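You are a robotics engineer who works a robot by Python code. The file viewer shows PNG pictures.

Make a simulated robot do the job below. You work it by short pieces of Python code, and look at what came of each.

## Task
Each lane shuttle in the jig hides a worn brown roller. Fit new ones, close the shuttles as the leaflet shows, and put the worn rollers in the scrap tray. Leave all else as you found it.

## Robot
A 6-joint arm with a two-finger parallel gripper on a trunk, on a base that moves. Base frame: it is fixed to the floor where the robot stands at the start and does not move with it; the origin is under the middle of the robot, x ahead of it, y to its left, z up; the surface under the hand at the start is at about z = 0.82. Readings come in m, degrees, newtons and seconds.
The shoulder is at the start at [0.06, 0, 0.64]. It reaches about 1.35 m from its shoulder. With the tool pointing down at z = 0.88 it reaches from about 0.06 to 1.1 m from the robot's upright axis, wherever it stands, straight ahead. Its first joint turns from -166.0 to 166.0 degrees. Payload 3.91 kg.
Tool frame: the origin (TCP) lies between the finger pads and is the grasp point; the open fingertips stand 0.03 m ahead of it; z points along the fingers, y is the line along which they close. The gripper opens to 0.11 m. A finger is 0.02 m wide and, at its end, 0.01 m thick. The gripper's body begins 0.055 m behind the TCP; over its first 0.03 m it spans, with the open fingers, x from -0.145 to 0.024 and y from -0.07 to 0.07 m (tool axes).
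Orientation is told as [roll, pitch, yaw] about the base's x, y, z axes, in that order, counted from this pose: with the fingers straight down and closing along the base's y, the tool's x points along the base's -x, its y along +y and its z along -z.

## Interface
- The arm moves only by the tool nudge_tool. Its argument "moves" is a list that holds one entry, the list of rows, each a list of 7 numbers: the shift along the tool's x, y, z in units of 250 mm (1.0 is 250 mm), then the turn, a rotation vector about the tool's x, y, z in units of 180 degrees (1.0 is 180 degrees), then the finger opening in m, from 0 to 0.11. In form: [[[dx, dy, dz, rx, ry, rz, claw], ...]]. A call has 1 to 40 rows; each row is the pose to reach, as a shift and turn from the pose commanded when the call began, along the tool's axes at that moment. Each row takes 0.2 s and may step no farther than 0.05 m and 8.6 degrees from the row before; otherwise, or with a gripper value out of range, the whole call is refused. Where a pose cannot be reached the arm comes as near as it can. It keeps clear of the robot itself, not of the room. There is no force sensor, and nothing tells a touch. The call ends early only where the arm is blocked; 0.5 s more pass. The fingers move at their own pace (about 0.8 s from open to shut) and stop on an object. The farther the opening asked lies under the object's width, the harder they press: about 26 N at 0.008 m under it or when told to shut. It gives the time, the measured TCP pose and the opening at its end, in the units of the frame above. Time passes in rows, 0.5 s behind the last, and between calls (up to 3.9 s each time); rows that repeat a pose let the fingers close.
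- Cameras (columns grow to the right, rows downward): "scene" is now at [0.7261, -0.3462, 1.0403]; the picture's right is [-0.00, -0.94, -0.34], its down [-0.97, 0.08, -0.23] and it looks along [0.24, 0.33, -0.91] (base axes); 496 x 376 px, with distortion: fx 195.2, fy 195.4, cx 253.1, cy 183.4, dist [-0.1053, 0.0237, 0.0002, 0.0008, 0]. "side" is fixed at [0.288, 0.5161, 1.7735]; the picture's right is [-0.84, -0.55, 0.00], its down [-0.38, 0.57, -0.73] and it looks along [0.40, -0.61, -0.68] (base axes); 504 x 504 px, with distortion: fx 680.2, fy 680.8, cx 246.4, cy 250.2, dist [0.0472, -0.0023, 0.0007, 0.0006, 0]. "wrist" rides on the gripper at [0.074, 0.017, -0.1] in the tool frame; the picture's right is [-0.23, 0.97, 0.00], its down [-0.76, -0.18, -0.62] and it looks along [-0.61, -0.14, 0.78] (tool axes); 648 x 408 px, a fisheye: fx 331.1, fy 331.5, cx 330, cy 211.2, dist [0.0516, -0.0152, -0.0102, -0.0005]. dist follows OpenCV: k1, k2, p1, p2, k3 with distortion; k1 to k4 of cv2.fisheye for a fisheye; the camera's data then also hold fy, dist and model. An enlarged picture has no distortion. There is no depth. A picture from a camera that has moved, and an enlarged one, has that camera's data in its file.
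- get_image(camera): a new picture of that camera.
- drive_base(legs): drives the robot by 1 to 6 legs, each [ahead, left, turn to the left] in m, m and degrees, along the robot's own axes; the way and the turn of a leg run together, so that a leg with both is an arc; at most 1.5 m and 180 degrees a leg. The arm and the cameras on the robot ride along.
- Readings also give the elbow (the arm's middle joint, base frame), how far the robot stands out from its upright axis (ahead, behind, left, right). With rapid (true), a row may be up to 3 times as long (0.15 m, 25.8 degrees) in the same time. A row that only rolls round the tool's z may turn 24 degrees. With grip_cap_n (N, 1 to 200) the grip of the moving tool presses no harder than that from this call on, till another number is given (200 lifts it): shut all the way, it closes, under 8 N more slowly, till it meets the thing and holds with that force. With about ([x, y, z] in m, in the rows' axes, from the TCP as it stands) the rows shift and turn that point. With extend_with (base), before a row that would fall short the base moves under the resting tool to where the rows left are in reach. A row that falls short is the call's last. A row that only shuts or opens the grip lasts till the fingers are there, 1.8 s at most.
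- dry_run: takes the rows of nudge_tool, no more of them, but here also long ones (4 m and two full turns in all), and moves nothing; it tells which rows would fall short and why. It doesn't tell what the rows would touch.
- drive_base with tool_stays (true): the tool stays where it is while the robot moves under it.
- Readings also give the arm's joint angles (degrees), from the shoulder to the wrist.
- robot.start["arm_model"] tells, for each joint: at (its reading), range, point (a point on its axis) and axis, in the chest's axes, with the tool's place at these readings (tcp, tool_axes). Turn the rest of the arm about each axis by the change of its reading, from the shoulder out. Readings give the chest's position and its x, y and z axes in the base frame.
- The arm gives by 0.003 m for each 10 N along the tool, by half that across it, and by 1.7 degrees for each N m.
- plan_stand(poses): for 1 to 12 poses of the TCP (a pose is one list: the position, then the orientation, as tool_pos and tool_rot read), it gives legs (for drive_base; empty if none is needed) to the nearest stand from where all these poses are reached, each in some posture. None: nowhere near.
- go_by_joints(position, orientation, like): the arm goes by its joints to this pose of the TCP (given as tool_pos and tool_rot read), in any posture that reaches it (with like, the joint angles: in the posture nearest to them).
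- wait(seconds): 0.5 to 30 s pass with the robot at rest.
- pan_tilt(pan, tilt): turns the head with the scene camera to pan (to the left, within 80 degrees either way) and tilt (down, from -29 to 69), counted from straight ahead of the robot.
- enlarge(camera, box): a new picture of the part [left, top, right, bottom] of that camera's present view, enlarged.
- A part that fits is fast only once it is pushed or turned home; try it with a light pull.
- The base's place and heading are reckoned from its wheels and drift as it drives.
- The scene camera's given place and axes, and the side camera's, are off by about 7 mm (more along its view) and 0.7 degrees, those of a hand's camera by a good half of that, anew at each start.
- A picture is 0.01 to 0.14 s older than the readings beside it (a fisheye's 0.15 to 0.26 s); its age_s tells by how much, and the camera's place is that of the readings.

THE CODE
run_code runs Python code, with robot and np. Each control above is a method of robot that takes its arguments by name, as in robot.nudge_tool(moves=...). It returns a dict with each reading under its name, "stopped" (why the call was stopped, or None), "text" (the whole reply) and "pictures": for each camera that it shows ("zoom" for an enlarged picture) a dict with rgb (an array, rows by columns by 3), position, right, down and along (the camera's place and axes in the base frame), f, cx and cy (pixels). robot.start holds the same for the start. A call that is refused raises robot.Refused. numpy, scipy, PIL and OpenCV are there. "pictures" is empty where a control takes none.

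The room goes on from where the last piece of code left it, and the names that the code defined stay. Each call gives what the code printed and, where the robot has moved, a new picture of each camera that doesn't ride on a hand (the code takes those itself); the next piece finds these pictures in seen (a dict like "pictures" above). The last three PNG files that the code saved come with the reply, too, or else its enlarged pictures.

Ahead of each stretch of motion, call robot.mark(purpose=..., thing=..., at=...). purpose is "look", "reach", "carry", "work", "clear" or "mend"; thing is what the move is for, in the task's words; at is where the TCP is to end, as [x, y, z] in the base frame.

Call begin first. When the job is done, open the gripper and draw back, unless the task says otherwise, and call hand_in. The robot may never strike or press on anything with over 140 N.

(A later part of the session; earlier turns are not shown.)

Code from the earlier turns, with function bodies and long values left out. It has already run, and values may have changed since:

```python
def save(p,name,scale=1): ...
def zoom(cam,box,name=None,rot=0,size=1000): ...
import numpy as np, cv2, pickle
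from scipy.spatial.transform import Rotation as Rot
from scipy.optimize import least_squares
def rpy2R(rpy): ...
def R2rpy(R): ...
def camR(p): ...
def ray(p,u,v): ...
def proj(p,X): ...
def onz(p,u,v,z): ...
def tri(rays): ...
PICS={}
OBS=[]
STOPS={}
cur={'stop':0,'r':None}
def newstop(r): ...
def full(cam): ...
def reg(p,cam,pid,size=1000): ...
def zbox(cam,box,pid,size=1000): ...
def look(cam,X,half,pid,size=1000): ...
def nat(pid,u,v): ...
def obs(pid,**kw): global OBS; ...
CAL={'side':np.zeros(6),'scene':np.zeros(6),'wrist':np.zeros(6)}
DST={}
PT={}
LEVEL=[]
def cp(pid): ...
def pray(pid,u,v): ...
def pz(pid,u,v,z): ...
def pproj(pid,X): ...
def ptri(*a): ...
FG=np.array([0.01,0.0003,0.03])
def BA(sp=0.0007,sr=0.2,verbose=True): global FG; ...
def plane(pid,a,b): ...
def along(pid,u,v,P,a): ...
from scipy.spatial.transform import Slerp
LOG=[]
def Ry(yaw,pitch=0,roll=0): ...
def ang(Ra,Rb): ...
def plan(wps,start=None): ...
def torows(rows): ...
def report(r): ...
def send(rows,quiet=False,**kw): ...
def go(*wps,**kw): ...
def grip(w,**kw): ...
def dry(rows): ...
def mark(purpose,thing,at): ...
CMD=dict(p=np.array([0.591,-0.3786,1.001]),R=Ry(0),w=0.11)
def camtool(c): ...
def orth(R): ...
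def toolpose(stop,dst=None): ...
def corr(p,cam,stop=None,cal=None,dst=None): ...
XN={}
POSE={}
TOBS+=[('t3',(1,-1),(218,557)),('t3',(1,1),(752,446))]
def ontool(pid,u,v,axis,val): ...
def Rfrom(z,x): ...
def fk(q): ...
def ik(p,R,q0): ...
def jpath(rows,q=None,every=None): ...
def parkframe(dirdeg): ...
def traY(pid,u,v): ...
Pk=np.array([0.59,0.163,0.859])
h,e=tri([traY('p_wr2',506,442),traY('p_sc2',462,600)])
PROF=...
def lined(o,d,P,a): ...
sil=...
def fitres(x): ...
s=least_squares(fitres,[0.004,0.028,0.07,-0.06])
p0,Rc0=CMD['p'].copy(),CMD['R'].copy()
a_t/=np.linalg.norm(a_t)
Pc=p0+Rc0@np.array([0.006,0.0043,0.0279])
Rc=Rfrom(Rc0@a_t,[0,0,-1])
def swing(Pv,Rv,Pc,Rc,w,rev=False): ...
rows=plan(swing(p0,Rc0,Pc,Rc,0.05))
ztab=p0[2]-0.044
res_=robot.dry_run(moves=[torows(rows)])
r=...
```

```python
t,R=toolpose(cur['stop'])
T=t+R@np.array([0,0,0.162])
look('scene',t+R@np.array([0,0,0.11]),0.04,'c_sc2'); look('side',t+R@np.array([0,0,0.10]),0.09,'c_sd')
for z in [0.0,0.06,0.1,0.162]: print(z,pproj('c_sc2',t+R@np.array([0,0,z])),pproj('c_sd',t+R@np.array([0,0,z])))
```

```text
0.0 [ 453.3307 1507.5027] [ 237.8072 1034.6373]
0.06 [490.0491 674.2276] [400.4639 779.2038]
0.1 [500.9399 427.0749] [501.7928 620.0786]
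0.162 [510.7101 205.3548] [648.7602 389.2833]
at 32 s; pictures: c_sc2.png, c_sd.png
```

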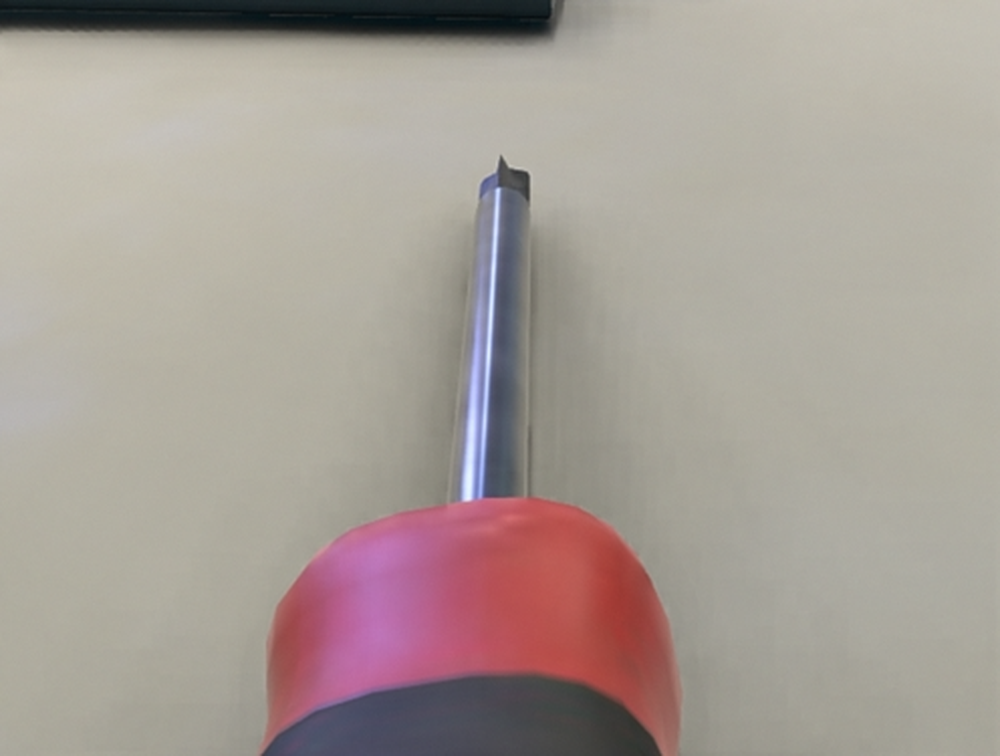

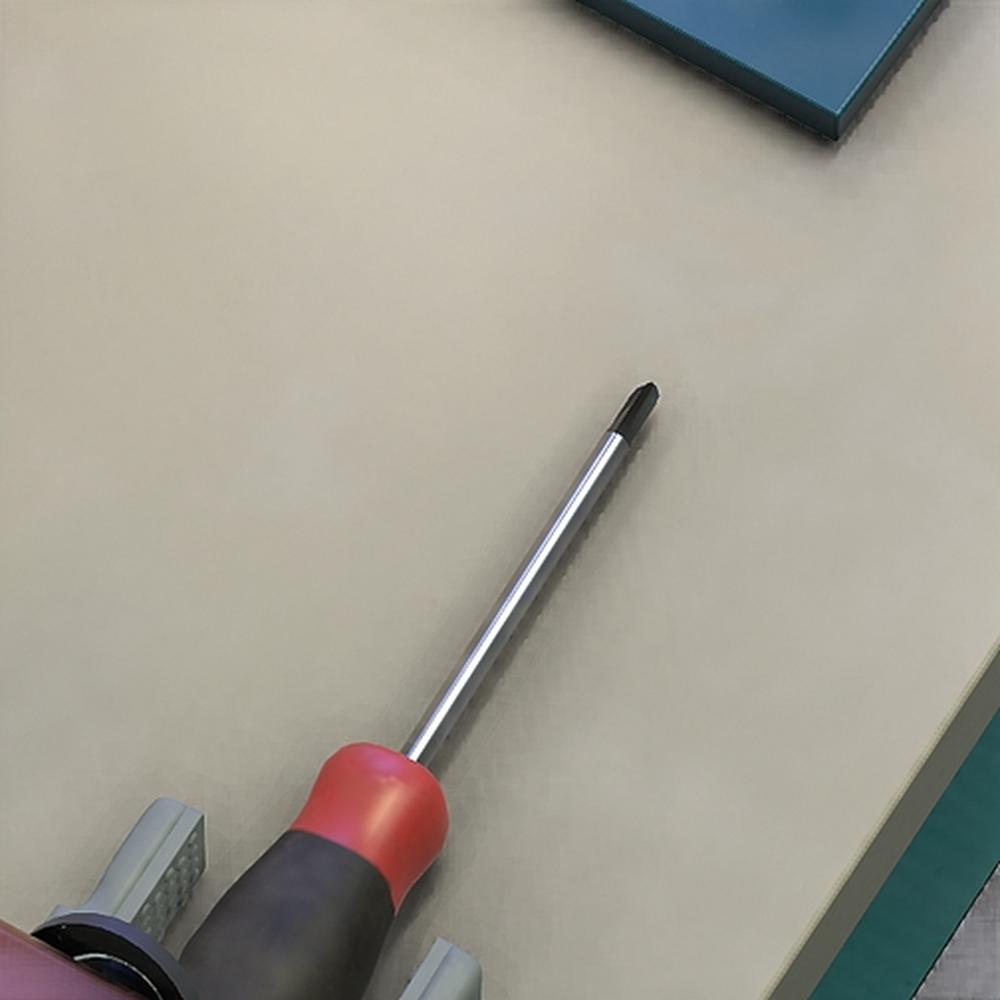

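```python
print('tip',tri([traY('c_sc2',505,176),traY('c_sd',653,382)]))
print('band',tri([traY('c_sc2',504,211),traY('c_sd',620,440)]))
o,d=traY('c_sc2',504,211); print([o+d*(z-o[2])/d[2] for z in (0.147,0.149)])
# shaft width gives range
for (a,b) in [((476,215),(531,215)),((452,495),(529,495))]:
    o,d1=traY('c_sc2',*a); _,d2=traY('c_sc2',*b); print(np.arccos(d1@d2),(d1+d2)/2,o)
print('hole',[ (lambda o,d:o+d*(x-o[0])/d[0])(*traY('c_sc',443,712)) for x in(-0.013,-0.015,-0.017)])
o,d=traY('c_sc2',490,675); print('band top',[o+d*(z-o[2])/d[2] for z in (0.034,0.036,0.038)])
print('tip-of-finger side',pproj('c_sd',t+R@np.array([-0.0098,0.025,0.0305])),pproj('c_sd',t+R@np.array([-0.0098,-0.025,0.0305])))
```

```text
tip (array([-0.0033, -0.0001,  0.1621]), [0.0007850377599467324, 0.0007850377599467286])
band (array([-0.0042, -0.0007,  0.146 ]), [0.001183698707897052, 0.001183698707897048])
[array([-0.0043,  0.0005,  0.147 ]), array([-0.0036,  0.0005,  0.149 ])]
0.03024485592864471 [0.3186 0.0221 0.9475] [-0.0682 -0.0039 -0.0445]
0.04285246664445897 [0.4605 0.0307 0.8869] [-0.0682 -0.0039 -0.0445]
hole [array([-0.013 ,  0.004 , -0.0266]), array([-0.015 ,  0.0037, -0.0272]), array([-0.017 ,  0.0035, -0.0278])]
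band top [array([-0.0169, -0.001 ,  0.034 ]), array([-0.0156, -0.0009,  0.036 ]), array([-0.0143, -0.0008,  0.038 ])]
tip-of-finger side [207.5161 814.4424] [438.4859 934.4954]
at 32 s; pictures: none, as the robot has not moved
```

```python
mark('reach','screwdriver, lengthwise grip',CMD['p'])
r=send([(CMD['p']+CMD['R']@np.array([-0.0026,0,0]),CMD['R'],0.042),(CMD['p']+CMD['R']@np.array([-0.0026,0,0]),CMD['R'],0.0)])
if r['width']>0.034: r=grip(0.0)
POSE['drv_edge']=(CMD['p'].copy(),CMD['R'].copy()); POSE['drv_edge_v']=(p0,Rc0)
zbox('scene',[130,0,370,376],'c_sc')
AsN=PT['AsN']; Pt=np.array([AsN[0]+0.0017,AsN[1]-0.0007,AsN[2]+0.162+0.022])
rows=plan([dict(p=CMD['p']+[0,0,0.05],v=0.1),dict(p=CMD['p']+[0.01,-0.04,0.17],R=Slerp([0,1],Rot.from_matrix([CMD['R'],Ry(-110)]))(0.5).as_matrix()),dict(p=Pt+[-0.01,0.06,0.03],R=Ry(-110)),dict(p=Pt+[0,0,0.01],R=Ry(-175),wv=40),dict(p=Pt,v=0.06)])
Q=jpath(rows,every=4)
print(np.array([p+R@[0,0,0.162] for p,R,w in rows]))
```

```text
t 33.3 pos [0.5899, 0.1702, 0.8344] rot [-5.0, -86.5, -80.4] w 0.0327 J [-36.1, 15.9, 0.0, 118.0, -64.5, 109.3, 139.3] | err mm [-3.5  0.8  0.7] deg [ 0.03  0.31 -0.07] stopped None
0 [0.5934 0.1694 0.8373] [-36.  16.   0. 118. -65. 109. 139.] elbow [0.2322 0.1244 1.197 ] wrist [0.5768 0.3733 0.8494] 0.0
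4 [0.5957 0.1602 0.9112] [-34.  10.   0. 112. -60. 108. 133.] elbow [0.1863 0.0862 1.2162] wrist [0.5864 0.3596 0.9579] 0.0
8 [0.6024 0.1335 0.9904] [-28.   3.   0. 103. -41. 100. 128.] elbow [0.1297 0.0364 1.231 ] wrist [0.6073 0.2864 1.1267] 0.0
12 [0.62   0.0143 1.0419] [ -8.  -2.   0.  97. -19.  90. 115.] elbow [0.0832 0.0033 1.2358] wrist [0.6266 0.0826 1.235 ] 0.0
16 [ 0.635  -0.0888  1.0699] [  9.  -1.   0.  92.  -0.  89. 111.] elbow [ 0.0939 -0.0054  1.2353] wrist [ 0.6351 -0.0888  1.2749] 0.0
20 [ 0.6398 -0.1175  1.0603] [ 11.  -0.   0.  92.  -0.  88. 140.] elbow [ 0.1026 -0.0088  1.2347] wrist [ 0.6399 -0.1176  1.2653] 0.0
24 [ 0.6435 -0.1396  1.0448] [ 13.   0.   0.  93.  -0.  87. 162.] elbow [ 0.1098 -0.012   1.2341] wrist [ 0.6436 -0.1397  1.2498] 0.0
25 [ 0.6435 -0.1396  1.043 ] [ 13.   0.   0.  93.  -0.  87. 162.] elbow [ 0.1097 -0.012   1.2341] wrist [ 0.6436 -0.1397  1.248 ] 0.0
rows 26 min [-36.  -2.   0.  92. -66.  87. 105.] max [ 13.  16.   0. 118.  -0. 111. 162.] maxstep [5.9 2.3 0.  2.5 6.8 3.1 7.3]
[[ 0.6066  0.0082  0.8276]
 [ 0.6066  0.0082  0.8426]
 [ 0.6066  0.0081  0.861 ]
 [ 0.6055  0.006   0.8729]
 [ 0.6032  0.0027  0.8742]
 [ 0.6012  0.0017  0.8748]
 [ 0.5998  0.0031  0.8761]
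 [ 0.5988  0.0069  0.8787]
 [ 0.5985  0.0126  0.8826]
 [ 0.6001  0.01    0.8849]
 [ 0.604  -0.006   0.8846]
 [ 0.6091 -0.0235  0.8857]
 [ 0.6149 -0.0397  0.8892]
 [ 0.621  -0.0544  0.8949]
 [ 0.6277 -0.0685  0.9029]
 [ 0.6332 -0.0808  0.9092]
 [ 0.635  -0.0888  0.9079]
 [ 0.6362 -0.0958  0.9056]
 [ 0.6374 -0.1028  0.9032]
 [ 0.6386 -0.1102  0.9008]
 [ 0.6398 -0.1175  0.8983]
 [ 0.641  -0.1245  0.896 ]
 [ 0.6422 -0.1315  0.8937]
 [ 0.6432 -0.1379  0.89  ]
 [ 0.6435 -0.1396  0.8828]
 [ 0.6435 -0.1396  0.881 ]]
at 33 s; pictures: scene, side, c_sc.png
```

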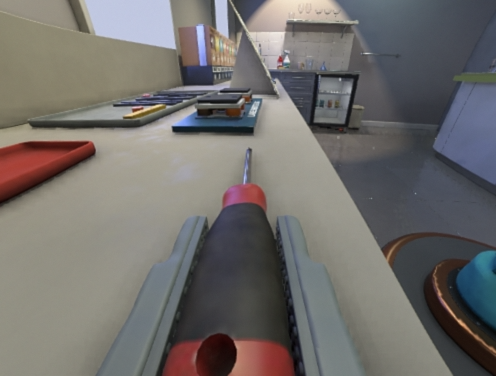

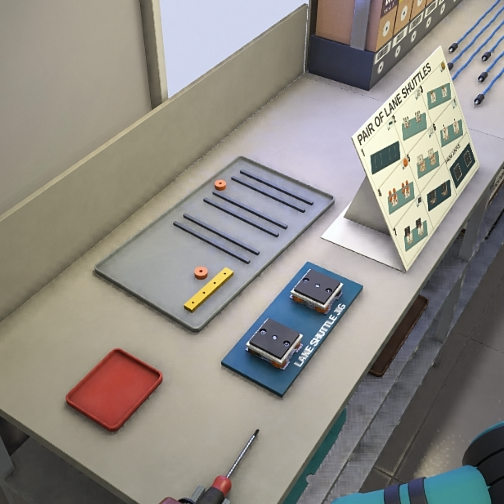

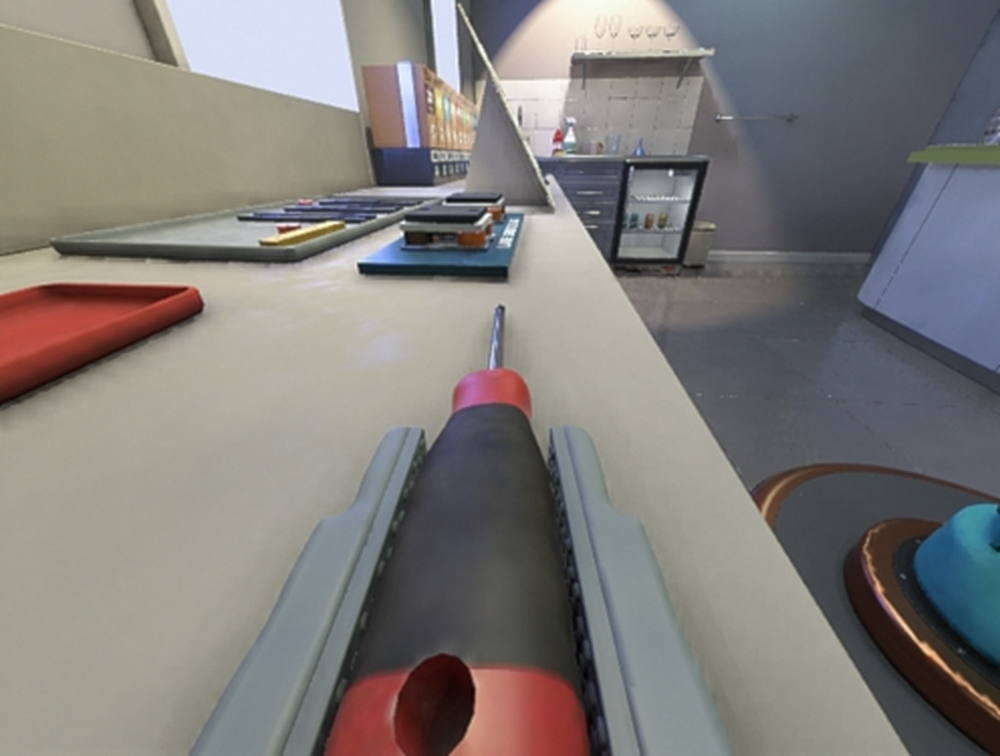

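```python
mark('carry','screwdriver to the near screw of the left shuttle',Pt)
r=send(rows)
def tiplook(tag,X,half=0.03,side=True):
    look('scene',X,half,tag+'_sc'); look('wrist',X,half,tag+'_wr')
    if side: look('side',X,max(half,0.04),tag+'_sd')
tiplook('e1',PT['Apin']+[-0.005,0,0.005],0.05)
```

```text
t 39.5 pos [0.6409, -0.1391, 1.0448] rot [0.3, -0.1, -174.8] w 0.0326 J [13.4, -0.1, 0.0, 92.9, -0.3, 87.0, 161.5] | err mm [-2.6  0.5  1.8] deg [-0.31  0.07  0.2 ] stopped None
at 40 s; pictures: scene, side, e1_sc.png, e1_wr.png, e1_sd.png
```

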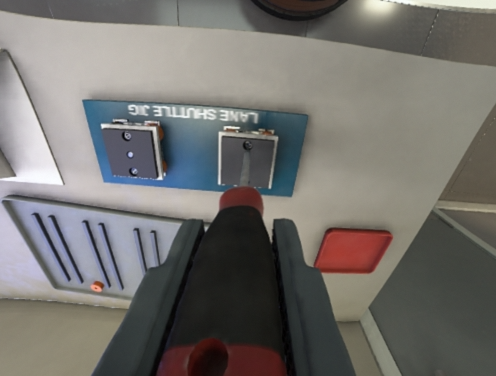

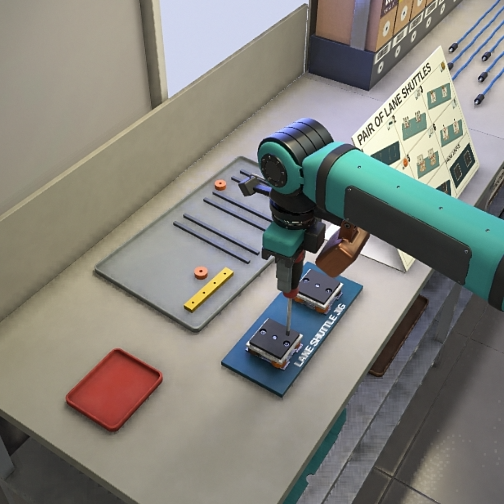

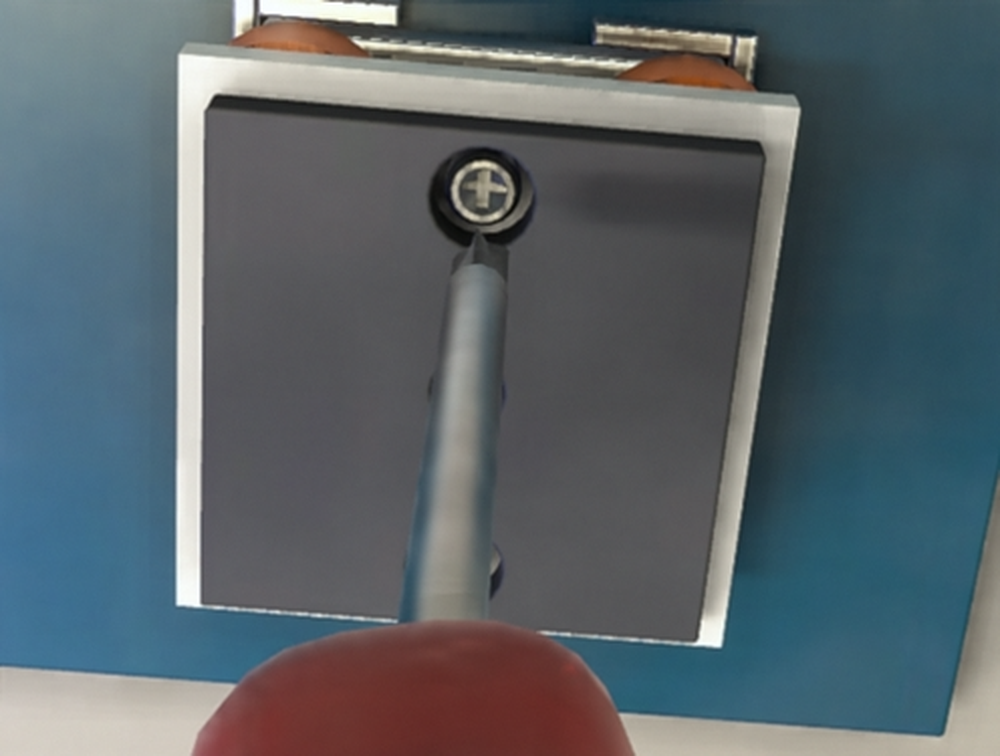

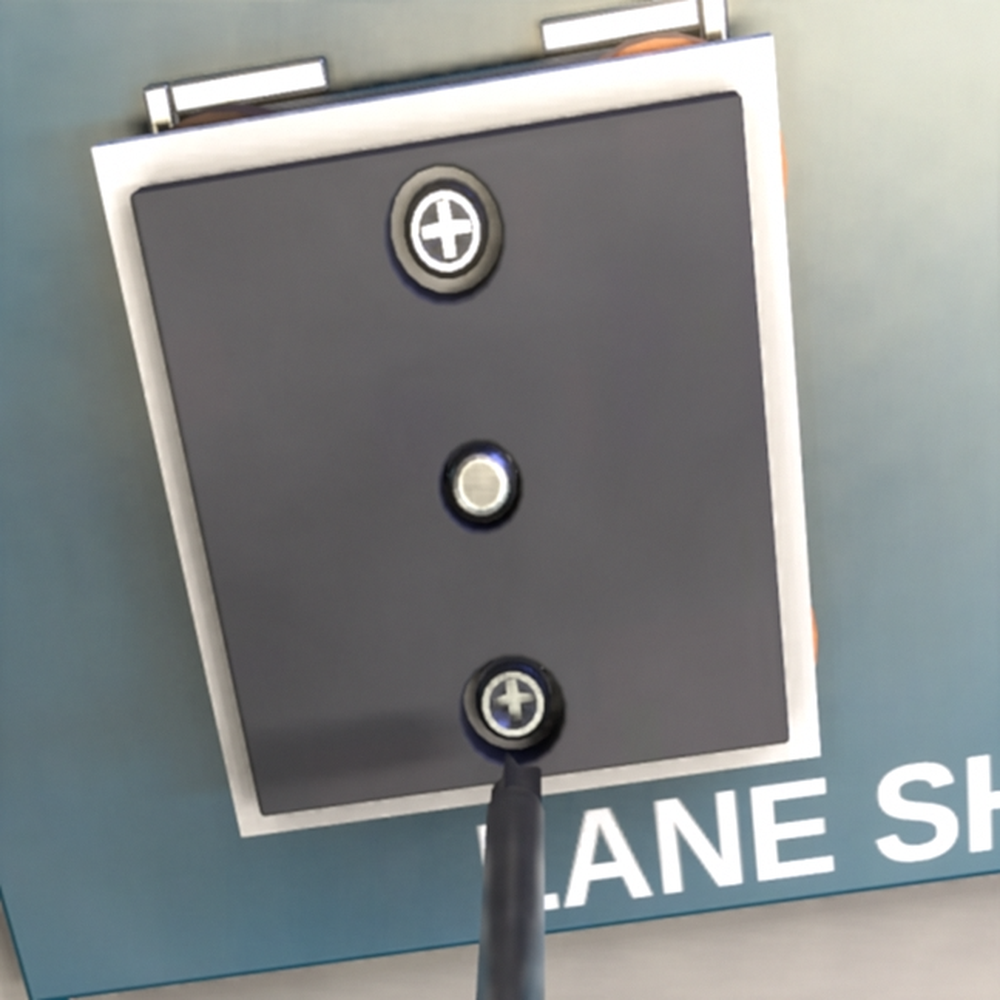

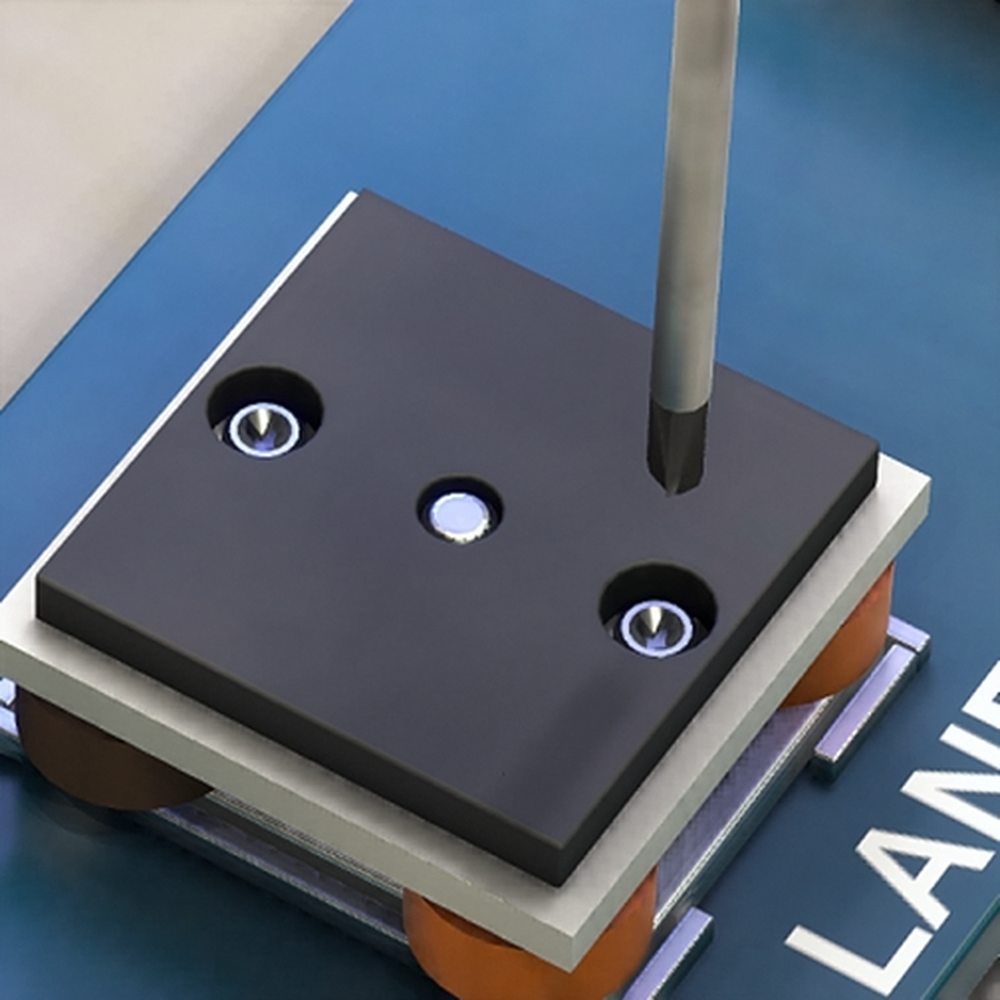

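```python
obs('e1_sc',Apl_NR=(178,55),Apl_NL=(801,108),Apl_FL=(722,647),Apl_FR=(177,605),Apad_NR=(206,112),Apad_NL=(764,156),Apad_FL=(698,640),AsN=(483,191),jig_FL=(944,736))
obs('e1_wr',Apl_FL=(92,148),Apl_FR=(774,35),Apl_NR=(820,756),Apl_NL=(242,837),Apad_FL=(133,196),Apad_FR=(741,97),Apad_NR=(789,741),Apad_NL=(261,814),AsF=(446,230),Apin=(481,484),AsN=(513,703))
obs('e1_sd',AsF=(264,429),AsN=(656,628),Apin=(459,516),Apl_NL=(572,936),Apl_NR=(931,479))
s=BA(sp=0.001,sr=0.2)
st=cur['stop']; t,R=toolpose(st); print(t,R2rpy(R),CMD['p'],R2rpy(CMD['R']))
for n in ['AsF','AsN','BsF','BsN']: print(n,PT[n])
def shaft(L,zs):
    PL=[plane(pid,a,b) for pid,a,b in L]; N=np.array([n for o,n in PL]); c=np.array([o@n for o,n in PL]); out=[]
    for z in zs:
        xy,*_=np.linalg.lstsq(N[:,:2],c-N[:,2]*z,rcond=None); X=np.r_[xy,z]; out.append(X); print(z,X,'res',np.round((N@X-c)*1000,2))
    return out
A,B=shaft([('e1_sc',(477.5,300),(445,610)),('e1_wr',(515.5,820),(512,995)),('e1_sd',(680.5,395),(706.5,5))],[0.882,0.92])
print('tool',R.T@(A-t),R.T@(B-t))
a=(B-A)/np.linalg.norm(B-A)
for pid,uv in [('e1_sd',(674,488)),('e1_sd',(680,402)),('e1_sc',(481,243)),('e1_wr',(516,768))]:
    s_,d_,_=lined(*pray(pid,*uv),A,a); print(pid,uv,A+a*s_,R.T@(A+a*s_-t),d_)
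```

```text
rms 2.111516686788411 worst [('f2_wr', (-1, 1), array([-2.9, -7.9])), ('f2_sc', (1, 1), array([-0.4,  8.2])), ('b3_wr', 'Bpl_FL', array([-6.3, -2.6])), ('b3_wr', 'jig_FR', array([-5.8,  1. ])), ('b3_sc', 'Bpl_NR', array([-5.8, -0.7])), ('b3_sc', 'Bpad_NR', array([-5.7, -0.9]))] FG [0.0098 0.0004 0.0305]
side [0.5068 2.3985 2.1103] [ 0.0336 -0.1545 -0.0496]
scene [  2.208   -1.4929 -22.9656] [0.208  0.9014 0.5034]
wrist [ 1.4409  4.7154 -3.5319] [0.5192 0.9399 0.0563]
scene0 [  4.94     1.2869 -22.706 ] [ 0.0514 -0.9411  0.2446]
stop 1 [0.5445 0.097  0.1836] [-0.7856 -0.0477 -0.2523]
stop 2 [-0.024  -1.4298  0.6899] [ 0.7998 -0.1793 -0.3288]
stop 3 [-0.4458 -0.4988  1.245 ] [-0.0351 -0.0406  0.1544]
stop 6 [ 0.389   0.0389 -1.3353] [-0.1423  0.02    0.0349]
stop 9 [-1.4458  1.5718 -0.0987] [-0.2642  0.7229 -0.0782]
stop 18 [ 0.7855  0.2814 -0.6679] [-0.0333 -0.0743 -0.2439]
[ 0.6417 -0.1388  1.0441] [   0.3397   -0.029  -175.0439] [ 0.6435 -0.1396  1.043 ] [   0.    0. -175.]
AsF [ 0.6888 -0.1395  0.8593]
AsN [ 0.641  -0.1395  0.8593]
BsF [ 0.6887 -0.289   0.8592]
BsN [ 0.6408 -0.2891  0.8592]
0.882 [ 0.6401 -0.1397  0.882 ] res [0.01 0.01 0.  ]
0.92 [ 0.6403 -0.1401  0.92  ] res [-0.47 -0.51 -0.08]
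tool [-0.0016 -0.0002  0.1621] [-0.0015  0.0004  0.1241]
e1_sd (674, 488) [ 0.6401 -0.1397  0.8819] [-0.0016 -0.0002  0.1623] 3.2172534445137224e-05
e1_sd (680, 402) [ 0.6402 -0.1398  0.8951] [-0.0015 -0.      0.149 ] 2.441233555795649e-05
e1_sc (481, 243) [ 0.6401 -0.1397  0.8811] [-0.0016 -0.0003  0.1631] 0.00024000841026227781
e1_wr (516, 768) [ 0.6401 -0.1397  0.8814] [-0.0016 -0.0003  0.1627] 4.119136170617755e-05
at 40 s; pictures: none, as the robot has not moved
```

```python
print({k:S['head pan, tilt'] for k,S in STOPS.items()})
for P in PICS.values():
    if P['stop']==2: P['stop']=1
DST.pop(2,None)
HEAD={}
def corr(p,cam,stop=None,cal=None,dst=None,head=None):
    c=(cal or CAL)[cam]
    if cam=='side': pos,R=p['position'],orth(camR(p))
    else:
        t,Rt=toolpose(stop,dst); pos=t+Rt@XN[cam][0]; R=Rt@XN[cam][1]
    pos=pos+R@c[:3]; R=R@Rot.from_rotvec(c[3:]).as_matrix()
    if cam=='scene':
        h=(HEAD if head is None else head).get(stop)
        if h is not None:
            Q=Rot.from_rotvec([h[0],h[1],0]).as_matrix(); pv=pos-0.09*R[:,2]; R=R@Q; pos=pv+0.09*R[:,2]
    q=dict(p); q.update(position=pos,right=R[:,0],down=R[:,1],along=R[:,2]); return q
def BA(sp=0.001,sr=0.15,sh=0.1,verbose=True,it=6):
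    global FG
    names=sorted({o[1] for o in OBS}); 
    names=[n for n in names if len({(PICS[o[0]]['cam'],PICS[o[0]]['stop'] if PICS[o[0]]['cam']!='side' else 0) for o in OBS if o[1]==n})>1]
    ob=[o for o in OBS if o[1] in names]
    stops=sorted({PICS[o[0]]['stop'] for o in ob if PICS[o[0]]['cam']!='side'})
    X0=np.array([tri([pray(o[0],o[2],o[3]) for o in ob if o[1]==n])[0] for n in names])
    cams=list(CAL); nc=6*len(cams); ns=len(stops); ix={n:i for i,n in enumerate(names)}; nb=nc+8*ns
    bypic={}
    for o in ob: bypic.setdefault(o[0],[]).append(o)
    def unpack(x):
        return {c:x[6*i:6*i+6] for i,c in enumerate(cams)},{s:x[nc+8*i:nc+6+8*i] for i,s in enumerate(stops)},{s:x[nc+6+8*i:nc+8+8*i] for i,s in enumerate(stops)},x[nb:-3].reshape(-1,3),x[-3:]
    def res(x,det=False):
        cal,dst,hd,X,fg=unpack(x); r=[];D=[]; Cq={}
        def cq(pid):
            if pid not in Cq: P=PICS[pid]; Cq[pid]=corr(P['p'],P['cam'],P['stop'],cal,dst,hd)
            return Cq[pid]
        for pid,os_ in bypic.items():
            uv=(np.atleast_2d(proj(cq(pid),X[[ix[o[1]] for o in os_]]))+.5)*PICS[pid]['s']-.5
            e=uv-np.array([o[2:4] for o in os_]); r.append((e/1.5).ravel())
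            if det: D+=[(pid,o[1],ee) for o,ee in zip(os_,e)]
        for pid,(sx,sy),uv in TOBS:
            P=PICS[pid]; t,R=toolpose(P['stop'],dst)
            e=(proj(cq(pid),t+R@np.array([sx*fg[0],sy*(STOPS[P['stop']]['width']/2+fg[1]),fg[2]]))+.5)*P['s']-.5-np.array(uv)
            r.append(e/4); D.append((pid,(sx,sy),e))
        if det: return D
        r=np.concatenate(r); r=[np.sign(r)*np.sqrt(np.where(np.abs(r)<2,r*r,4*np.abs(r)-4))]
        r.append((fg-[0.01,0.0003,0.03])/[0.001,0.0005,0.001])
        for c in cams:
            a,b=(0.004,0.4) if c=='wrist' else (np.array([0.007,0.007,0.015]),0.6)
            r.append(cal[c][:3]/a); r.append(cal[c][3:]/np.radians(b))
        for s in stops: r+= [dst[s][:3]/sp,dst[s][3:]/np.radians(sr),hd[s]/np.radians(sh)]
        for g in LEVEL:
            z=np.array([X[ix[n],2] for n in g if n in ix])
            if len(z)>1: r.append((z-z.mean())/0.0003)
        return np.concatenate(r)
    x=np.concatenate([CAL[c] for c in cams]+[np.r_[DST.get(s,np.zeros(6)),HEAD.get(s,np.zeros(2))] for s in stops]+[X0.ravel(),FG])
    for k in range(it):
        r0=res(x); J=np.empty((len(r0),len(x)))
        for i in range(len(x)): xx=x.copy(); xx[i]+=1e-7; J[:,i]=(res(xx)-r0)/1e-7
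        dx=np.linalg.lstsq(J,-r0,rcond=None)[0]; x=x+dx
        if np.abs(dx).max()<2e-5: break
    cal,dst,hd,X,FG=unpack(x); CAL.update(cal); DST.update(dst); HEAD.update(hd); PT.update({n:X[i] for n,i in ix.items()})
    D=res(x,True); e=np.array([np.linalg.norm(d[2]) for d in D])
    if verbose:
        print('it',k,'cost',(res(x)**2).sum(),'rms',np.sqrt((e**2).mean()),'worst',[(D[i][0],D[i][1],np.round(D[i][2],1)) for i in np.argsort(-e)[:6]],'FG',FG)
        for c in cams: print(c,CAL[c][:3]*1000,np.degrees(CAL[c][3:]))
        for st in stops: print('stop',st,DST[st][:3]*1000,np.degrees(DST[st][3:]),np.degrees(HEAD[st]))
BA()
st=cur['stop']; t,R=toolpose(st); print(t,R2rpy(R),CMD['p'],R2rpy(CMD['R']))
for n in ['AsF','AsN','BsF','BsN']: print(n,PT[n])
A,B=shaft([('e1_sc',(477.5,300),(445,610)),('e1_wr',(515.5,820),(512,995)),('e1_sd',(680.5,395),(706.5,5))],[0.882,0.92])
print('tool',R.T@(A-t),R.T@(B-t))
```

```text
{1: [19.9, -14.2], 2: [0.0, 27.9], 3: [0.0, 27.9], 4: [0.0, 27.9], 5: [0.0, 27.9], 6: [0.0, 27.9], 7: [0.0, 27.9], 8: [0.0, 27.9], 9: [0.0, 27.9], 10: [0.0, 27.9], 11: [0.0, 27.9], 12: [0.0, 27.9], 13: [0.0, 27.9], 14: [0.0, 27.9], 15: [0.0, 27.9], 16: [0.0, 27.9], 17: [0.0, 27.9], 18: [0.0, 27.9]}
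it 5 cost 249.80852566737838 rms 1.514259022136112 worst [('b3_sc', (-1, 1), array([ 4.7, -3. ])), ('f_sd', (1, -1), array([-2.9, -4.1])), ('f2_sc', (1, 1), array([1. , 4.8])), ('f2_wr', (-1, 1), array([-0.1, -4.6])), ('f2_sc', (-1, -1), array([-4.3, -0.4])), ('b3_sc', (-1, -1), array([ 3.1, -2.8]))] FG [0.0098 0.0004 0.0303]
side [-2.3533  2.6082 -0.5662] [ 0.0471 -0.0411  0.0364]
scene [  4.5897  -1.4873 -23.1126] [0.2585 0.1068 0.4487]
wrist [ 3.7784  4.6145 -3.4864] [ 0.4811  0.184  -0.1779]
scene0 [  4.53     0.8344 -21.6263] [ 0.0815 -0.1671  0.3652]
stop 1 [ 0.0161 -0.4002  0.6875] [-0.0427 -0.1273 -0.0783] [-0.0617 -0.1872]
stop 3 [-0.3909 -0.4642  0.7648] [-0.0253 -0.0512  0.0404] [-0.0522 -0.3074]
stop 6 [ 0.1062  0.4304 -0.8316] [-0.0619  0.0283  0.0634] [ 0.1725 -0.1233]
stop 9 [-0.8539  1.2433 -0.3254] [-0.1178  0.1877 -0.0369] [-0.023   0.1081]
stop 18 [ 1.1063 -0.8654 -0.257 ] [-0.051  -0.0932 -0.2046] [-0.0304  0.5143]
[ 0.642  -0.14    1.0445] [   0.3591   -0.0117 -175.0047] [ 0.6435 -0.1396  1.043 ] [   0.    0. -175.]
AsF [ 0.6893 -0.139   0.8591]
AsN [ 0.6413 -0.1388  0.8591]
BsF [ 0.6888 -0.2889  0.859 ]
BsN [ 0.6408 -0.2889  0.8589]
0.882 [ 0.6404 -0.139   0.882 ] res [0.27 0.3  0.05]
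0.92 [ 0.6406 -0.1396  0.92  ] res [0.12 0.13 0.02]
tool [-0.0015 -0.0021  0.1625] [-0.0014 -0.0013  0.1245]
at 40 s; pictures: none, as the robot has not moved
```

```python
zbox('scene',[130,0,370,376],'e1f_sc')
zbox('wrist',[240,60,420,240],'e1f_wr')
for pid in ['e1f_sc','e1f_wr']:
    print([pproj(pid,t+R@np.array([sx*FG[0],sy*(0.0326/2+FG[1]),FG[2]])) for sx in(-1,1) for sy in(1,-1)])
for c in ['scene','wrist']:
    p=full(c); Rt=rpy2R(cur['r']['tool_rot']); print(c,Rt.T@(p['position']-cur['r']['tool_pos']),XN[c][0],np.degrees(Rot.from_matrix(XN[c][1].T@Rt.T@orth(camR(p))).as_rotvec()))
```

```text
[array([421.7388, 433.6225]), array([546.8514, 432.2716]), array([429.4711, 487.3781]), array([543.4306, 485.9097])]
[array([645.6426, 628.7592]), array([302.2787, 695.6535]), array([606.4997, 436.3412]), array([237.3291, 514.4719])]
scene [-0.0563 -0.0001 -0.024 ] [-0.0563  0.0003 -0.0248] [-0.0694 -0.1018  0.031 ]
wrist [ 0.075   0.017  -0.1001] [ 0.0749  0.0186 -0.1005] [0.1267 0.1443 0.01  ]
at 40 s; pictures: e1f_sc.png, e1f_wr.png
```

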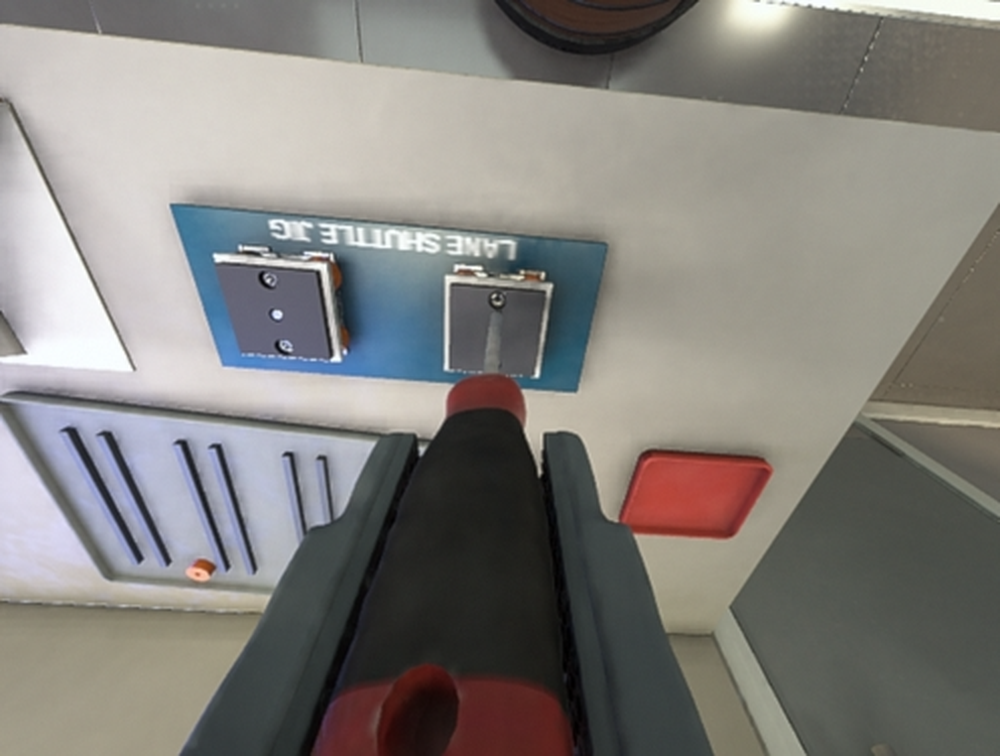

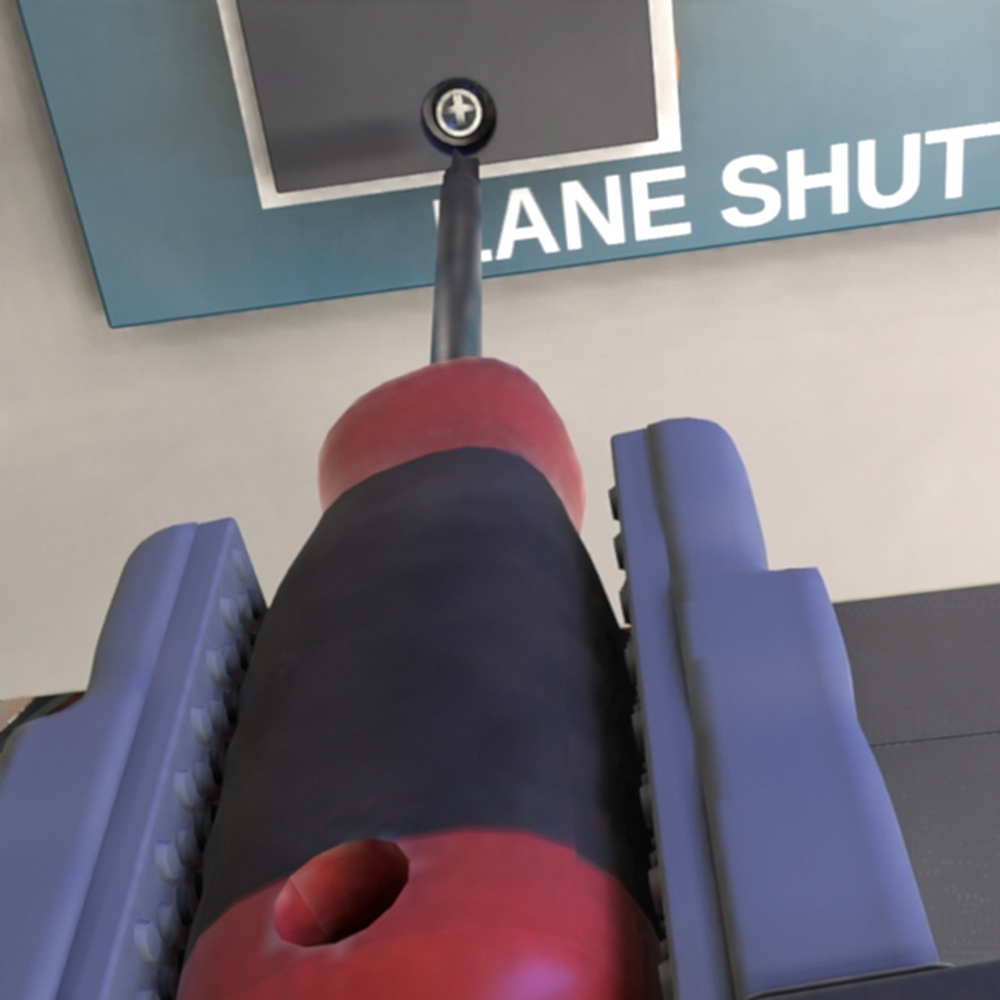

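```python
TOBS+=[('e1f_sc',(-1,1),(418,433)),('e1f_sc',(-1,-1),(544,432)),('e1f_wr',(1,1),(611,434)),('e1f_wr',(1,-1),(233,516)),('d9_sc',(-1,1),(324,614)),('d9_sc',(-1,-1),(648,610)),('d9_wr',(1,1),(636,452)),('d9_wr',(1,-1),(246,535))]
obs('e1f_wr',jig_NL=(110,326)); obs('e1f_sc',jig_NR=(171,206),jig_NL=(608,245),jig_FR=(223,365))
BA(sh=0.4)
st=cur['stop']; t,R=toolpose(st); print(t,R2rpy(R),CMD['p'],R2rpy(CMD['R']))
for n in ['AsF','AsN','BsF','BsN']: print(n,PT[n])
A,B=shaft([('e1_sc',(477.5,300),(445,610)),('e1_wr',(515.5,820),(512,995)),('e1_sd',(680.5,395),(706.5,5))],[0.882,0.92])
print('tool',R.T@(A-t),R.T@(B-t))
a=(B-A)/np.linalg.norm(B-A); s_,d_,_=lined(*pray('e1_sd',674,488),A,a); TIP=A+a*s_; print(TIP,R.T@(TIP-t),'tip-screw',TIP-PT['AsN'])
```

```text
it 2 cost 222.49682227257674 rms 1.6210262173542442 worst [('f2_wr', (-1, 1), array([ 0.4, -5.5])), ('b3_sc', (-1, 1), array([ 4.2, -3.5])), ('f2_sc', (-1, -1), array([-5.2,  0.5])), ('f_sd', (1, -1), array([-3.3, -3.5])), ('b3_sc', (-1, -1), array([ 3.8, -2.2])), ('f2_sc', (1, -1), array([-1.9,  3.8]))] FG [0.0099 0.0005 0.0304]
side [-2.6435  2.0819 -2.5518] [ 0.011  -0.0362  0.0094]
scene [  5.0584  -1.7789 -23.156 ] [ 0.2913 -0.0209  0.3895]
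wrist [ 3.6053  4.7313 -3.7154] [ 0.5134  0.2385 -0.1468]
scene0 [  4.5986   0.5727 -21.7173] [ 0.0593 -0.2354  0.3934]
stop 1 [-0.0301 -0.6863  0.2683] [-0.1062 -0.1308 -0.0647] [-0.1424 -0.1983]
stop 3 [-0.3849 -0.6591  0.2278] [-0.0541 -0.0448  0.0392] [-0.1368 -0.3776]
stop 6 [-0.0286  0.2814 -1.0498] [-0.0731  0.0391  0.0782] [ 0.1906 -0.1864]
stop 9 [-0.7304  1.2709  0.576 ] [-0.1552  0.2069 -0.0607] [0.2485 0.2574]
stop 18 [ 1.1517 -0.264   0.0021] [-0.1754 -0.0595 -0.1965] [-0.0594  0.5225]
[ 0.6421 -0.1394  1.0448] [   0.48     -0.0564 -174.9967] [ 0.6435 -0.1396  1.043 ] [   0.    0. -175.]
AsF [ 0.6893 -0.1389  0.8585]
AsN [ 0.6412 -0.1387  0.8585]
BsF [ 0.6888 -0.2891  0.8583]
BsN [ 0.6408 -0.2891  0.8583]
0.882 [ 0.6403 -0.1389  0.882 ] res [0.31 0.34 0.06]
0.92 [ 0.6404 -0.1392  0.92  ] res [0.17 0.19 0.03]
tool [-0.0016 -0.002   0.1628] [-0.0015 -0.0013  0.1248]
[ 0.6403 -0.1389  0.8813] [-0.0016 -0.002   0.1635] tip-screw [-0.001  -0.0001  0.0228]
at 40 s; pictures: none, as the robot has not moved
```

```python
def send(rows,quiet=False,**kw):
    while rows:
        n=len(rows) if len(rows)<=40 else int(np.ceil(len(rows)/np.ceil(len(rows)/40)))
        part,rows=rows[:n],rows[n:]
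        r=robot.nudge_tool(moves=[torows(part)],**kw)
        CMD.update(p=np.array(part[-1][0]),R=part[-1][1],w=part[-1][2]); newstop(r)
        for c,p in r['pictures'].items(): cur['full'][c]=p
        LOG.append((cur['stop'],dict(CMD),r['stopped']))
        if r['stopped']: report(r); print(r['text']); raise RuntimeError('stopped')
    if not quiet: report(r)
    return r
OT=np.array([-0.0016,-0.0012,0.1635])
SC={'AN':CMD['p']+CMD['R']@OT-(TIP-PT['AsN'])}; print(SC, SC['AN']-PT['AsN'])
def drv(S,yaw,h): 
    R=Ry(yaw); return (S+[0,0,h]-R@OT,R,0.0)
mark('work','near screw of the left shuttle',drv(SC['AN'],-178,-0.004)[0])
a_=drv(SC['AN'],-179,0.004); b_=drv(SC['AN'],-179,-0.004)
r=go(dict(p=a_[0],R=a_[1],v=0.04),dict(p=b_[0],v=0.012))
look('side',PT['AsN']+[0,0,0.005],0.022,'e2_sd'); look('wrist',PT['AsN'],0.02,'e2_wr'); look('scene',PT['AsN'],0.02,'e2_sc')
```

```text
{'AN': array([ 0.6428, -0.1384,  0.8567])} [ 0.0016  0.0003 -0.0019]
t 41.3 pos [0.6439, -0.1399, 1.0181] rot [0.3, -0.2, -178.7] w 0.0326 J [13.4, 0.1, 0.0, 95.4, -0.3, 84.4, 165.4] | err mm [-0.5 -0.3  1.9] deg [-0.3   0.19  0.3 ] stopped None
at 41 s; pictures: scene, side, e2_sd.png, e2_wr.png, e2_sc.png
```

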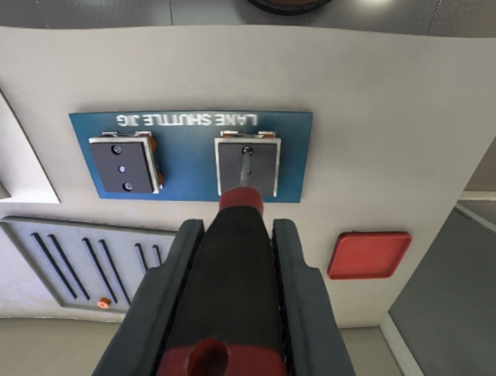

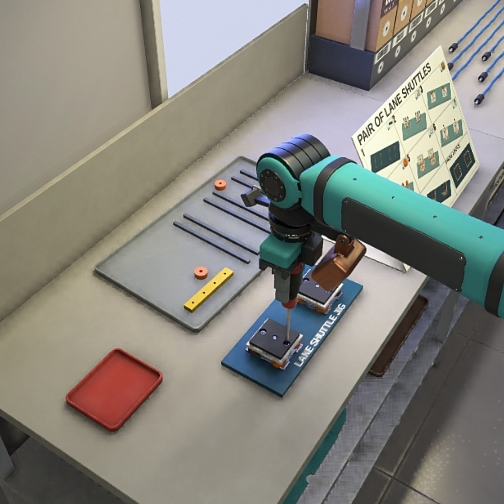

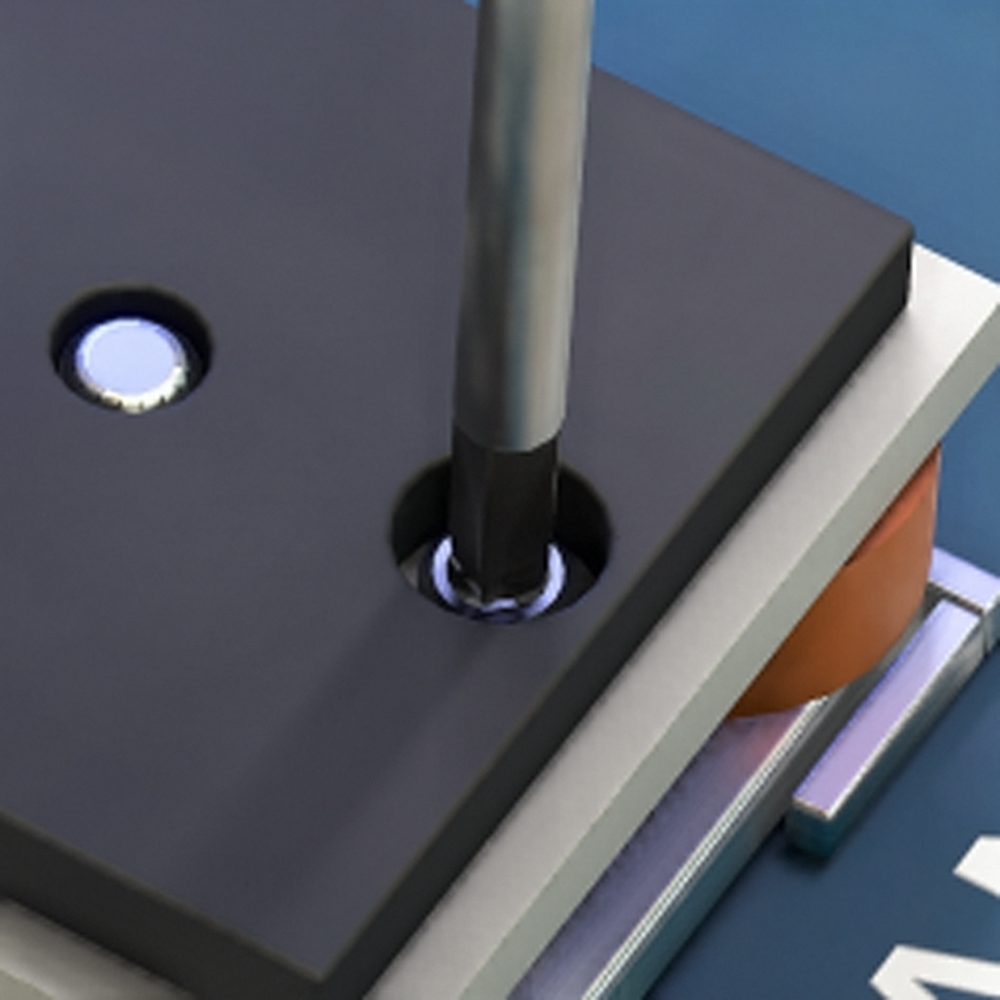

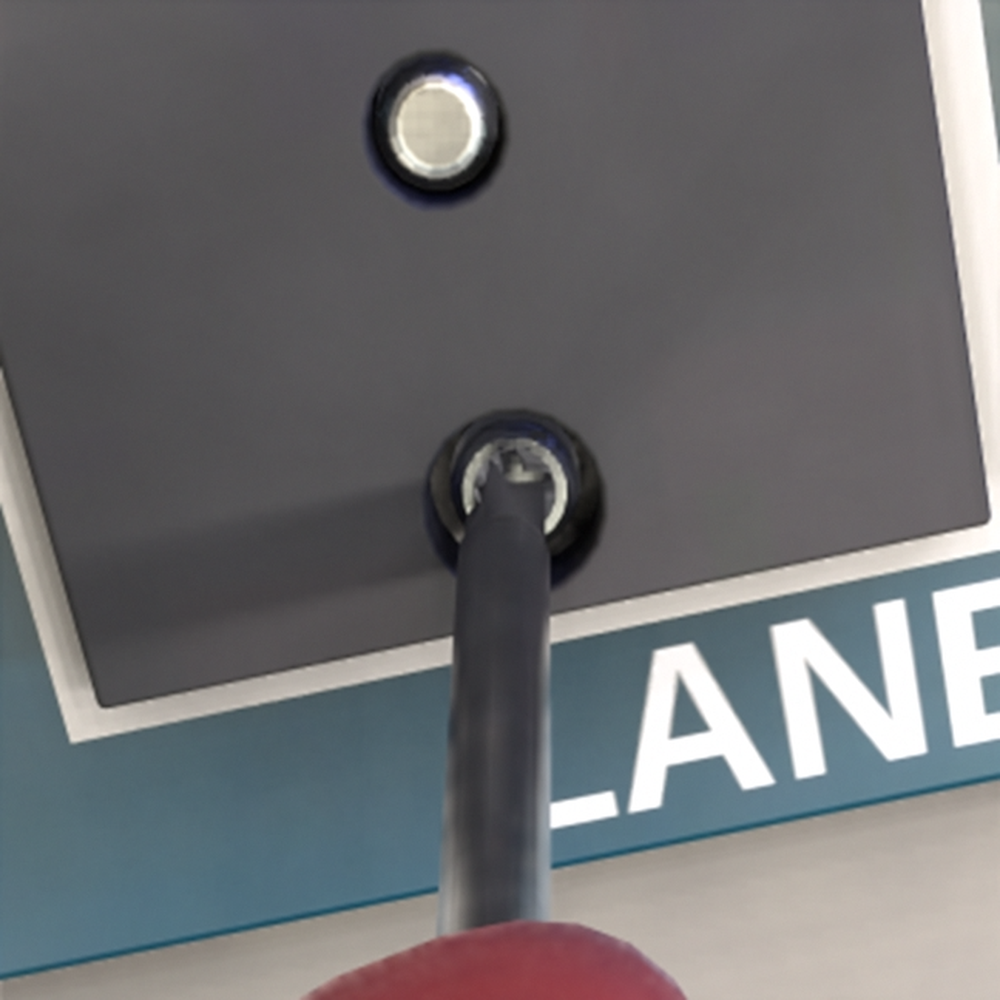

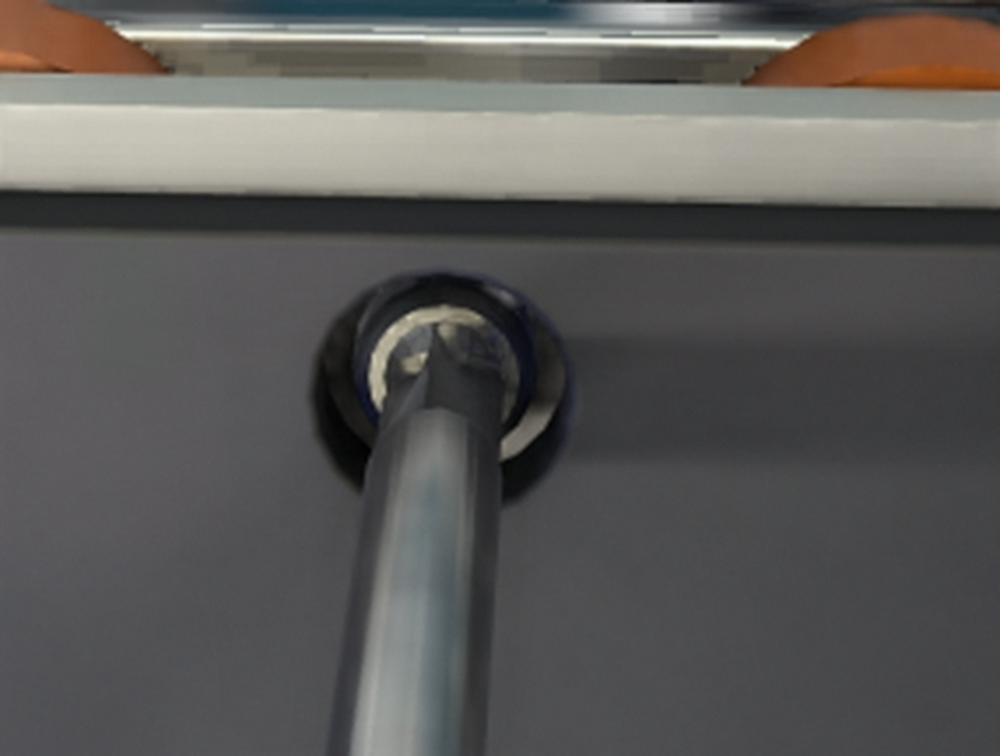

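```python
def zon(pid,u,v,xy):
    s_,d_,v_=lined(*pray(pid,u,v),np.array([xy[0],xy[1],0.]),np.array([0,0,1.])); return s_,d_
print(zon('e1_sd',680,402,TIP),zon('e2_sd',507,433,PT['AsN']),zon('e2_sd',499,576,PT['AsN']),zon('e2_sd',132,360,PT['Apin']))
```

```text
(np.float64(0.8947706976358027), np.float64(2.7641209407578492e-05)) (np.float64(0.8701550919492305), np.float64(5.229362954157807e-05)) (np.float64(0.8578264115277049), np.float64(0.0001007959166035014)) (np.float64(0.8603159380090811), np.float64(0.0001540871861312027))
at 41 s; pictures: none, as the robot has not moved
```

```python
def sendtip(seq,quiet=False,**kw):
    """seq: (tip point, yaw) rows, turned about the driver's tip"""
    tip=CMD['p']+CMD['R']@OT; out=[]
    for X,yaw in seq:
        d=CMD['R'].T@(np.array(X)-tip)/0.25; rv=Rot.from_matrix(CMD['R'].T@Ry(yaw)).as_rotvec()/np.pi
        out.append([float(round(x,7)) for x in (*d,*rv,0.0)])
    r=robot.nudge_tool(moves=[out],about=[float(x) for x in OT],**kw)
    R=Ry(seq[-1][1]); CMD.update(p=np.array(seq[-1][0])-R@OT,R=R,w=0.0,yaw=seq[-1][1]); newstop(r)
    for c,p in r['pictures'].items(): cur['full'][c]=p
    LOG.append((cur['stop'],dict(CMD),r['stopped']))
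    if r['stopped']: report(r); print(r['text']); raise RuntimeError('stopped')
    if not quiet: report(r)
    return r
def screwlook(tag,X,half=0.02):
    look('side',np.array(X)+[0,0,0.005],half*1.1,tag+'_sd'); look('wrist',X,half,tag+'_wr'); look('scene',X,half,tag+'_sc')
X=SC['AN']+[0,0,-0.004]
r=sendtip([(X,y) for y in (-176,-170,-162,-154,-146,-138,-132,-129)])
screwlook('e3',PT['AsN'])
```

```text
t 43.3 pos [0.6445, -0.1379, 1.0201] rot [-0.1, -0.1, -129.3] w 0.0326 J [13.3, 0.1, 0.0, 95.3, -0.1, 84.5, 115.9] | err mm [-0.2  0.1  3.9] deg [-0.01  0.14 -0.3 ] stopped None
at 43 s; pictures: scene, side, e3_sd.png, e3_wr.png, e3_sc.png
```

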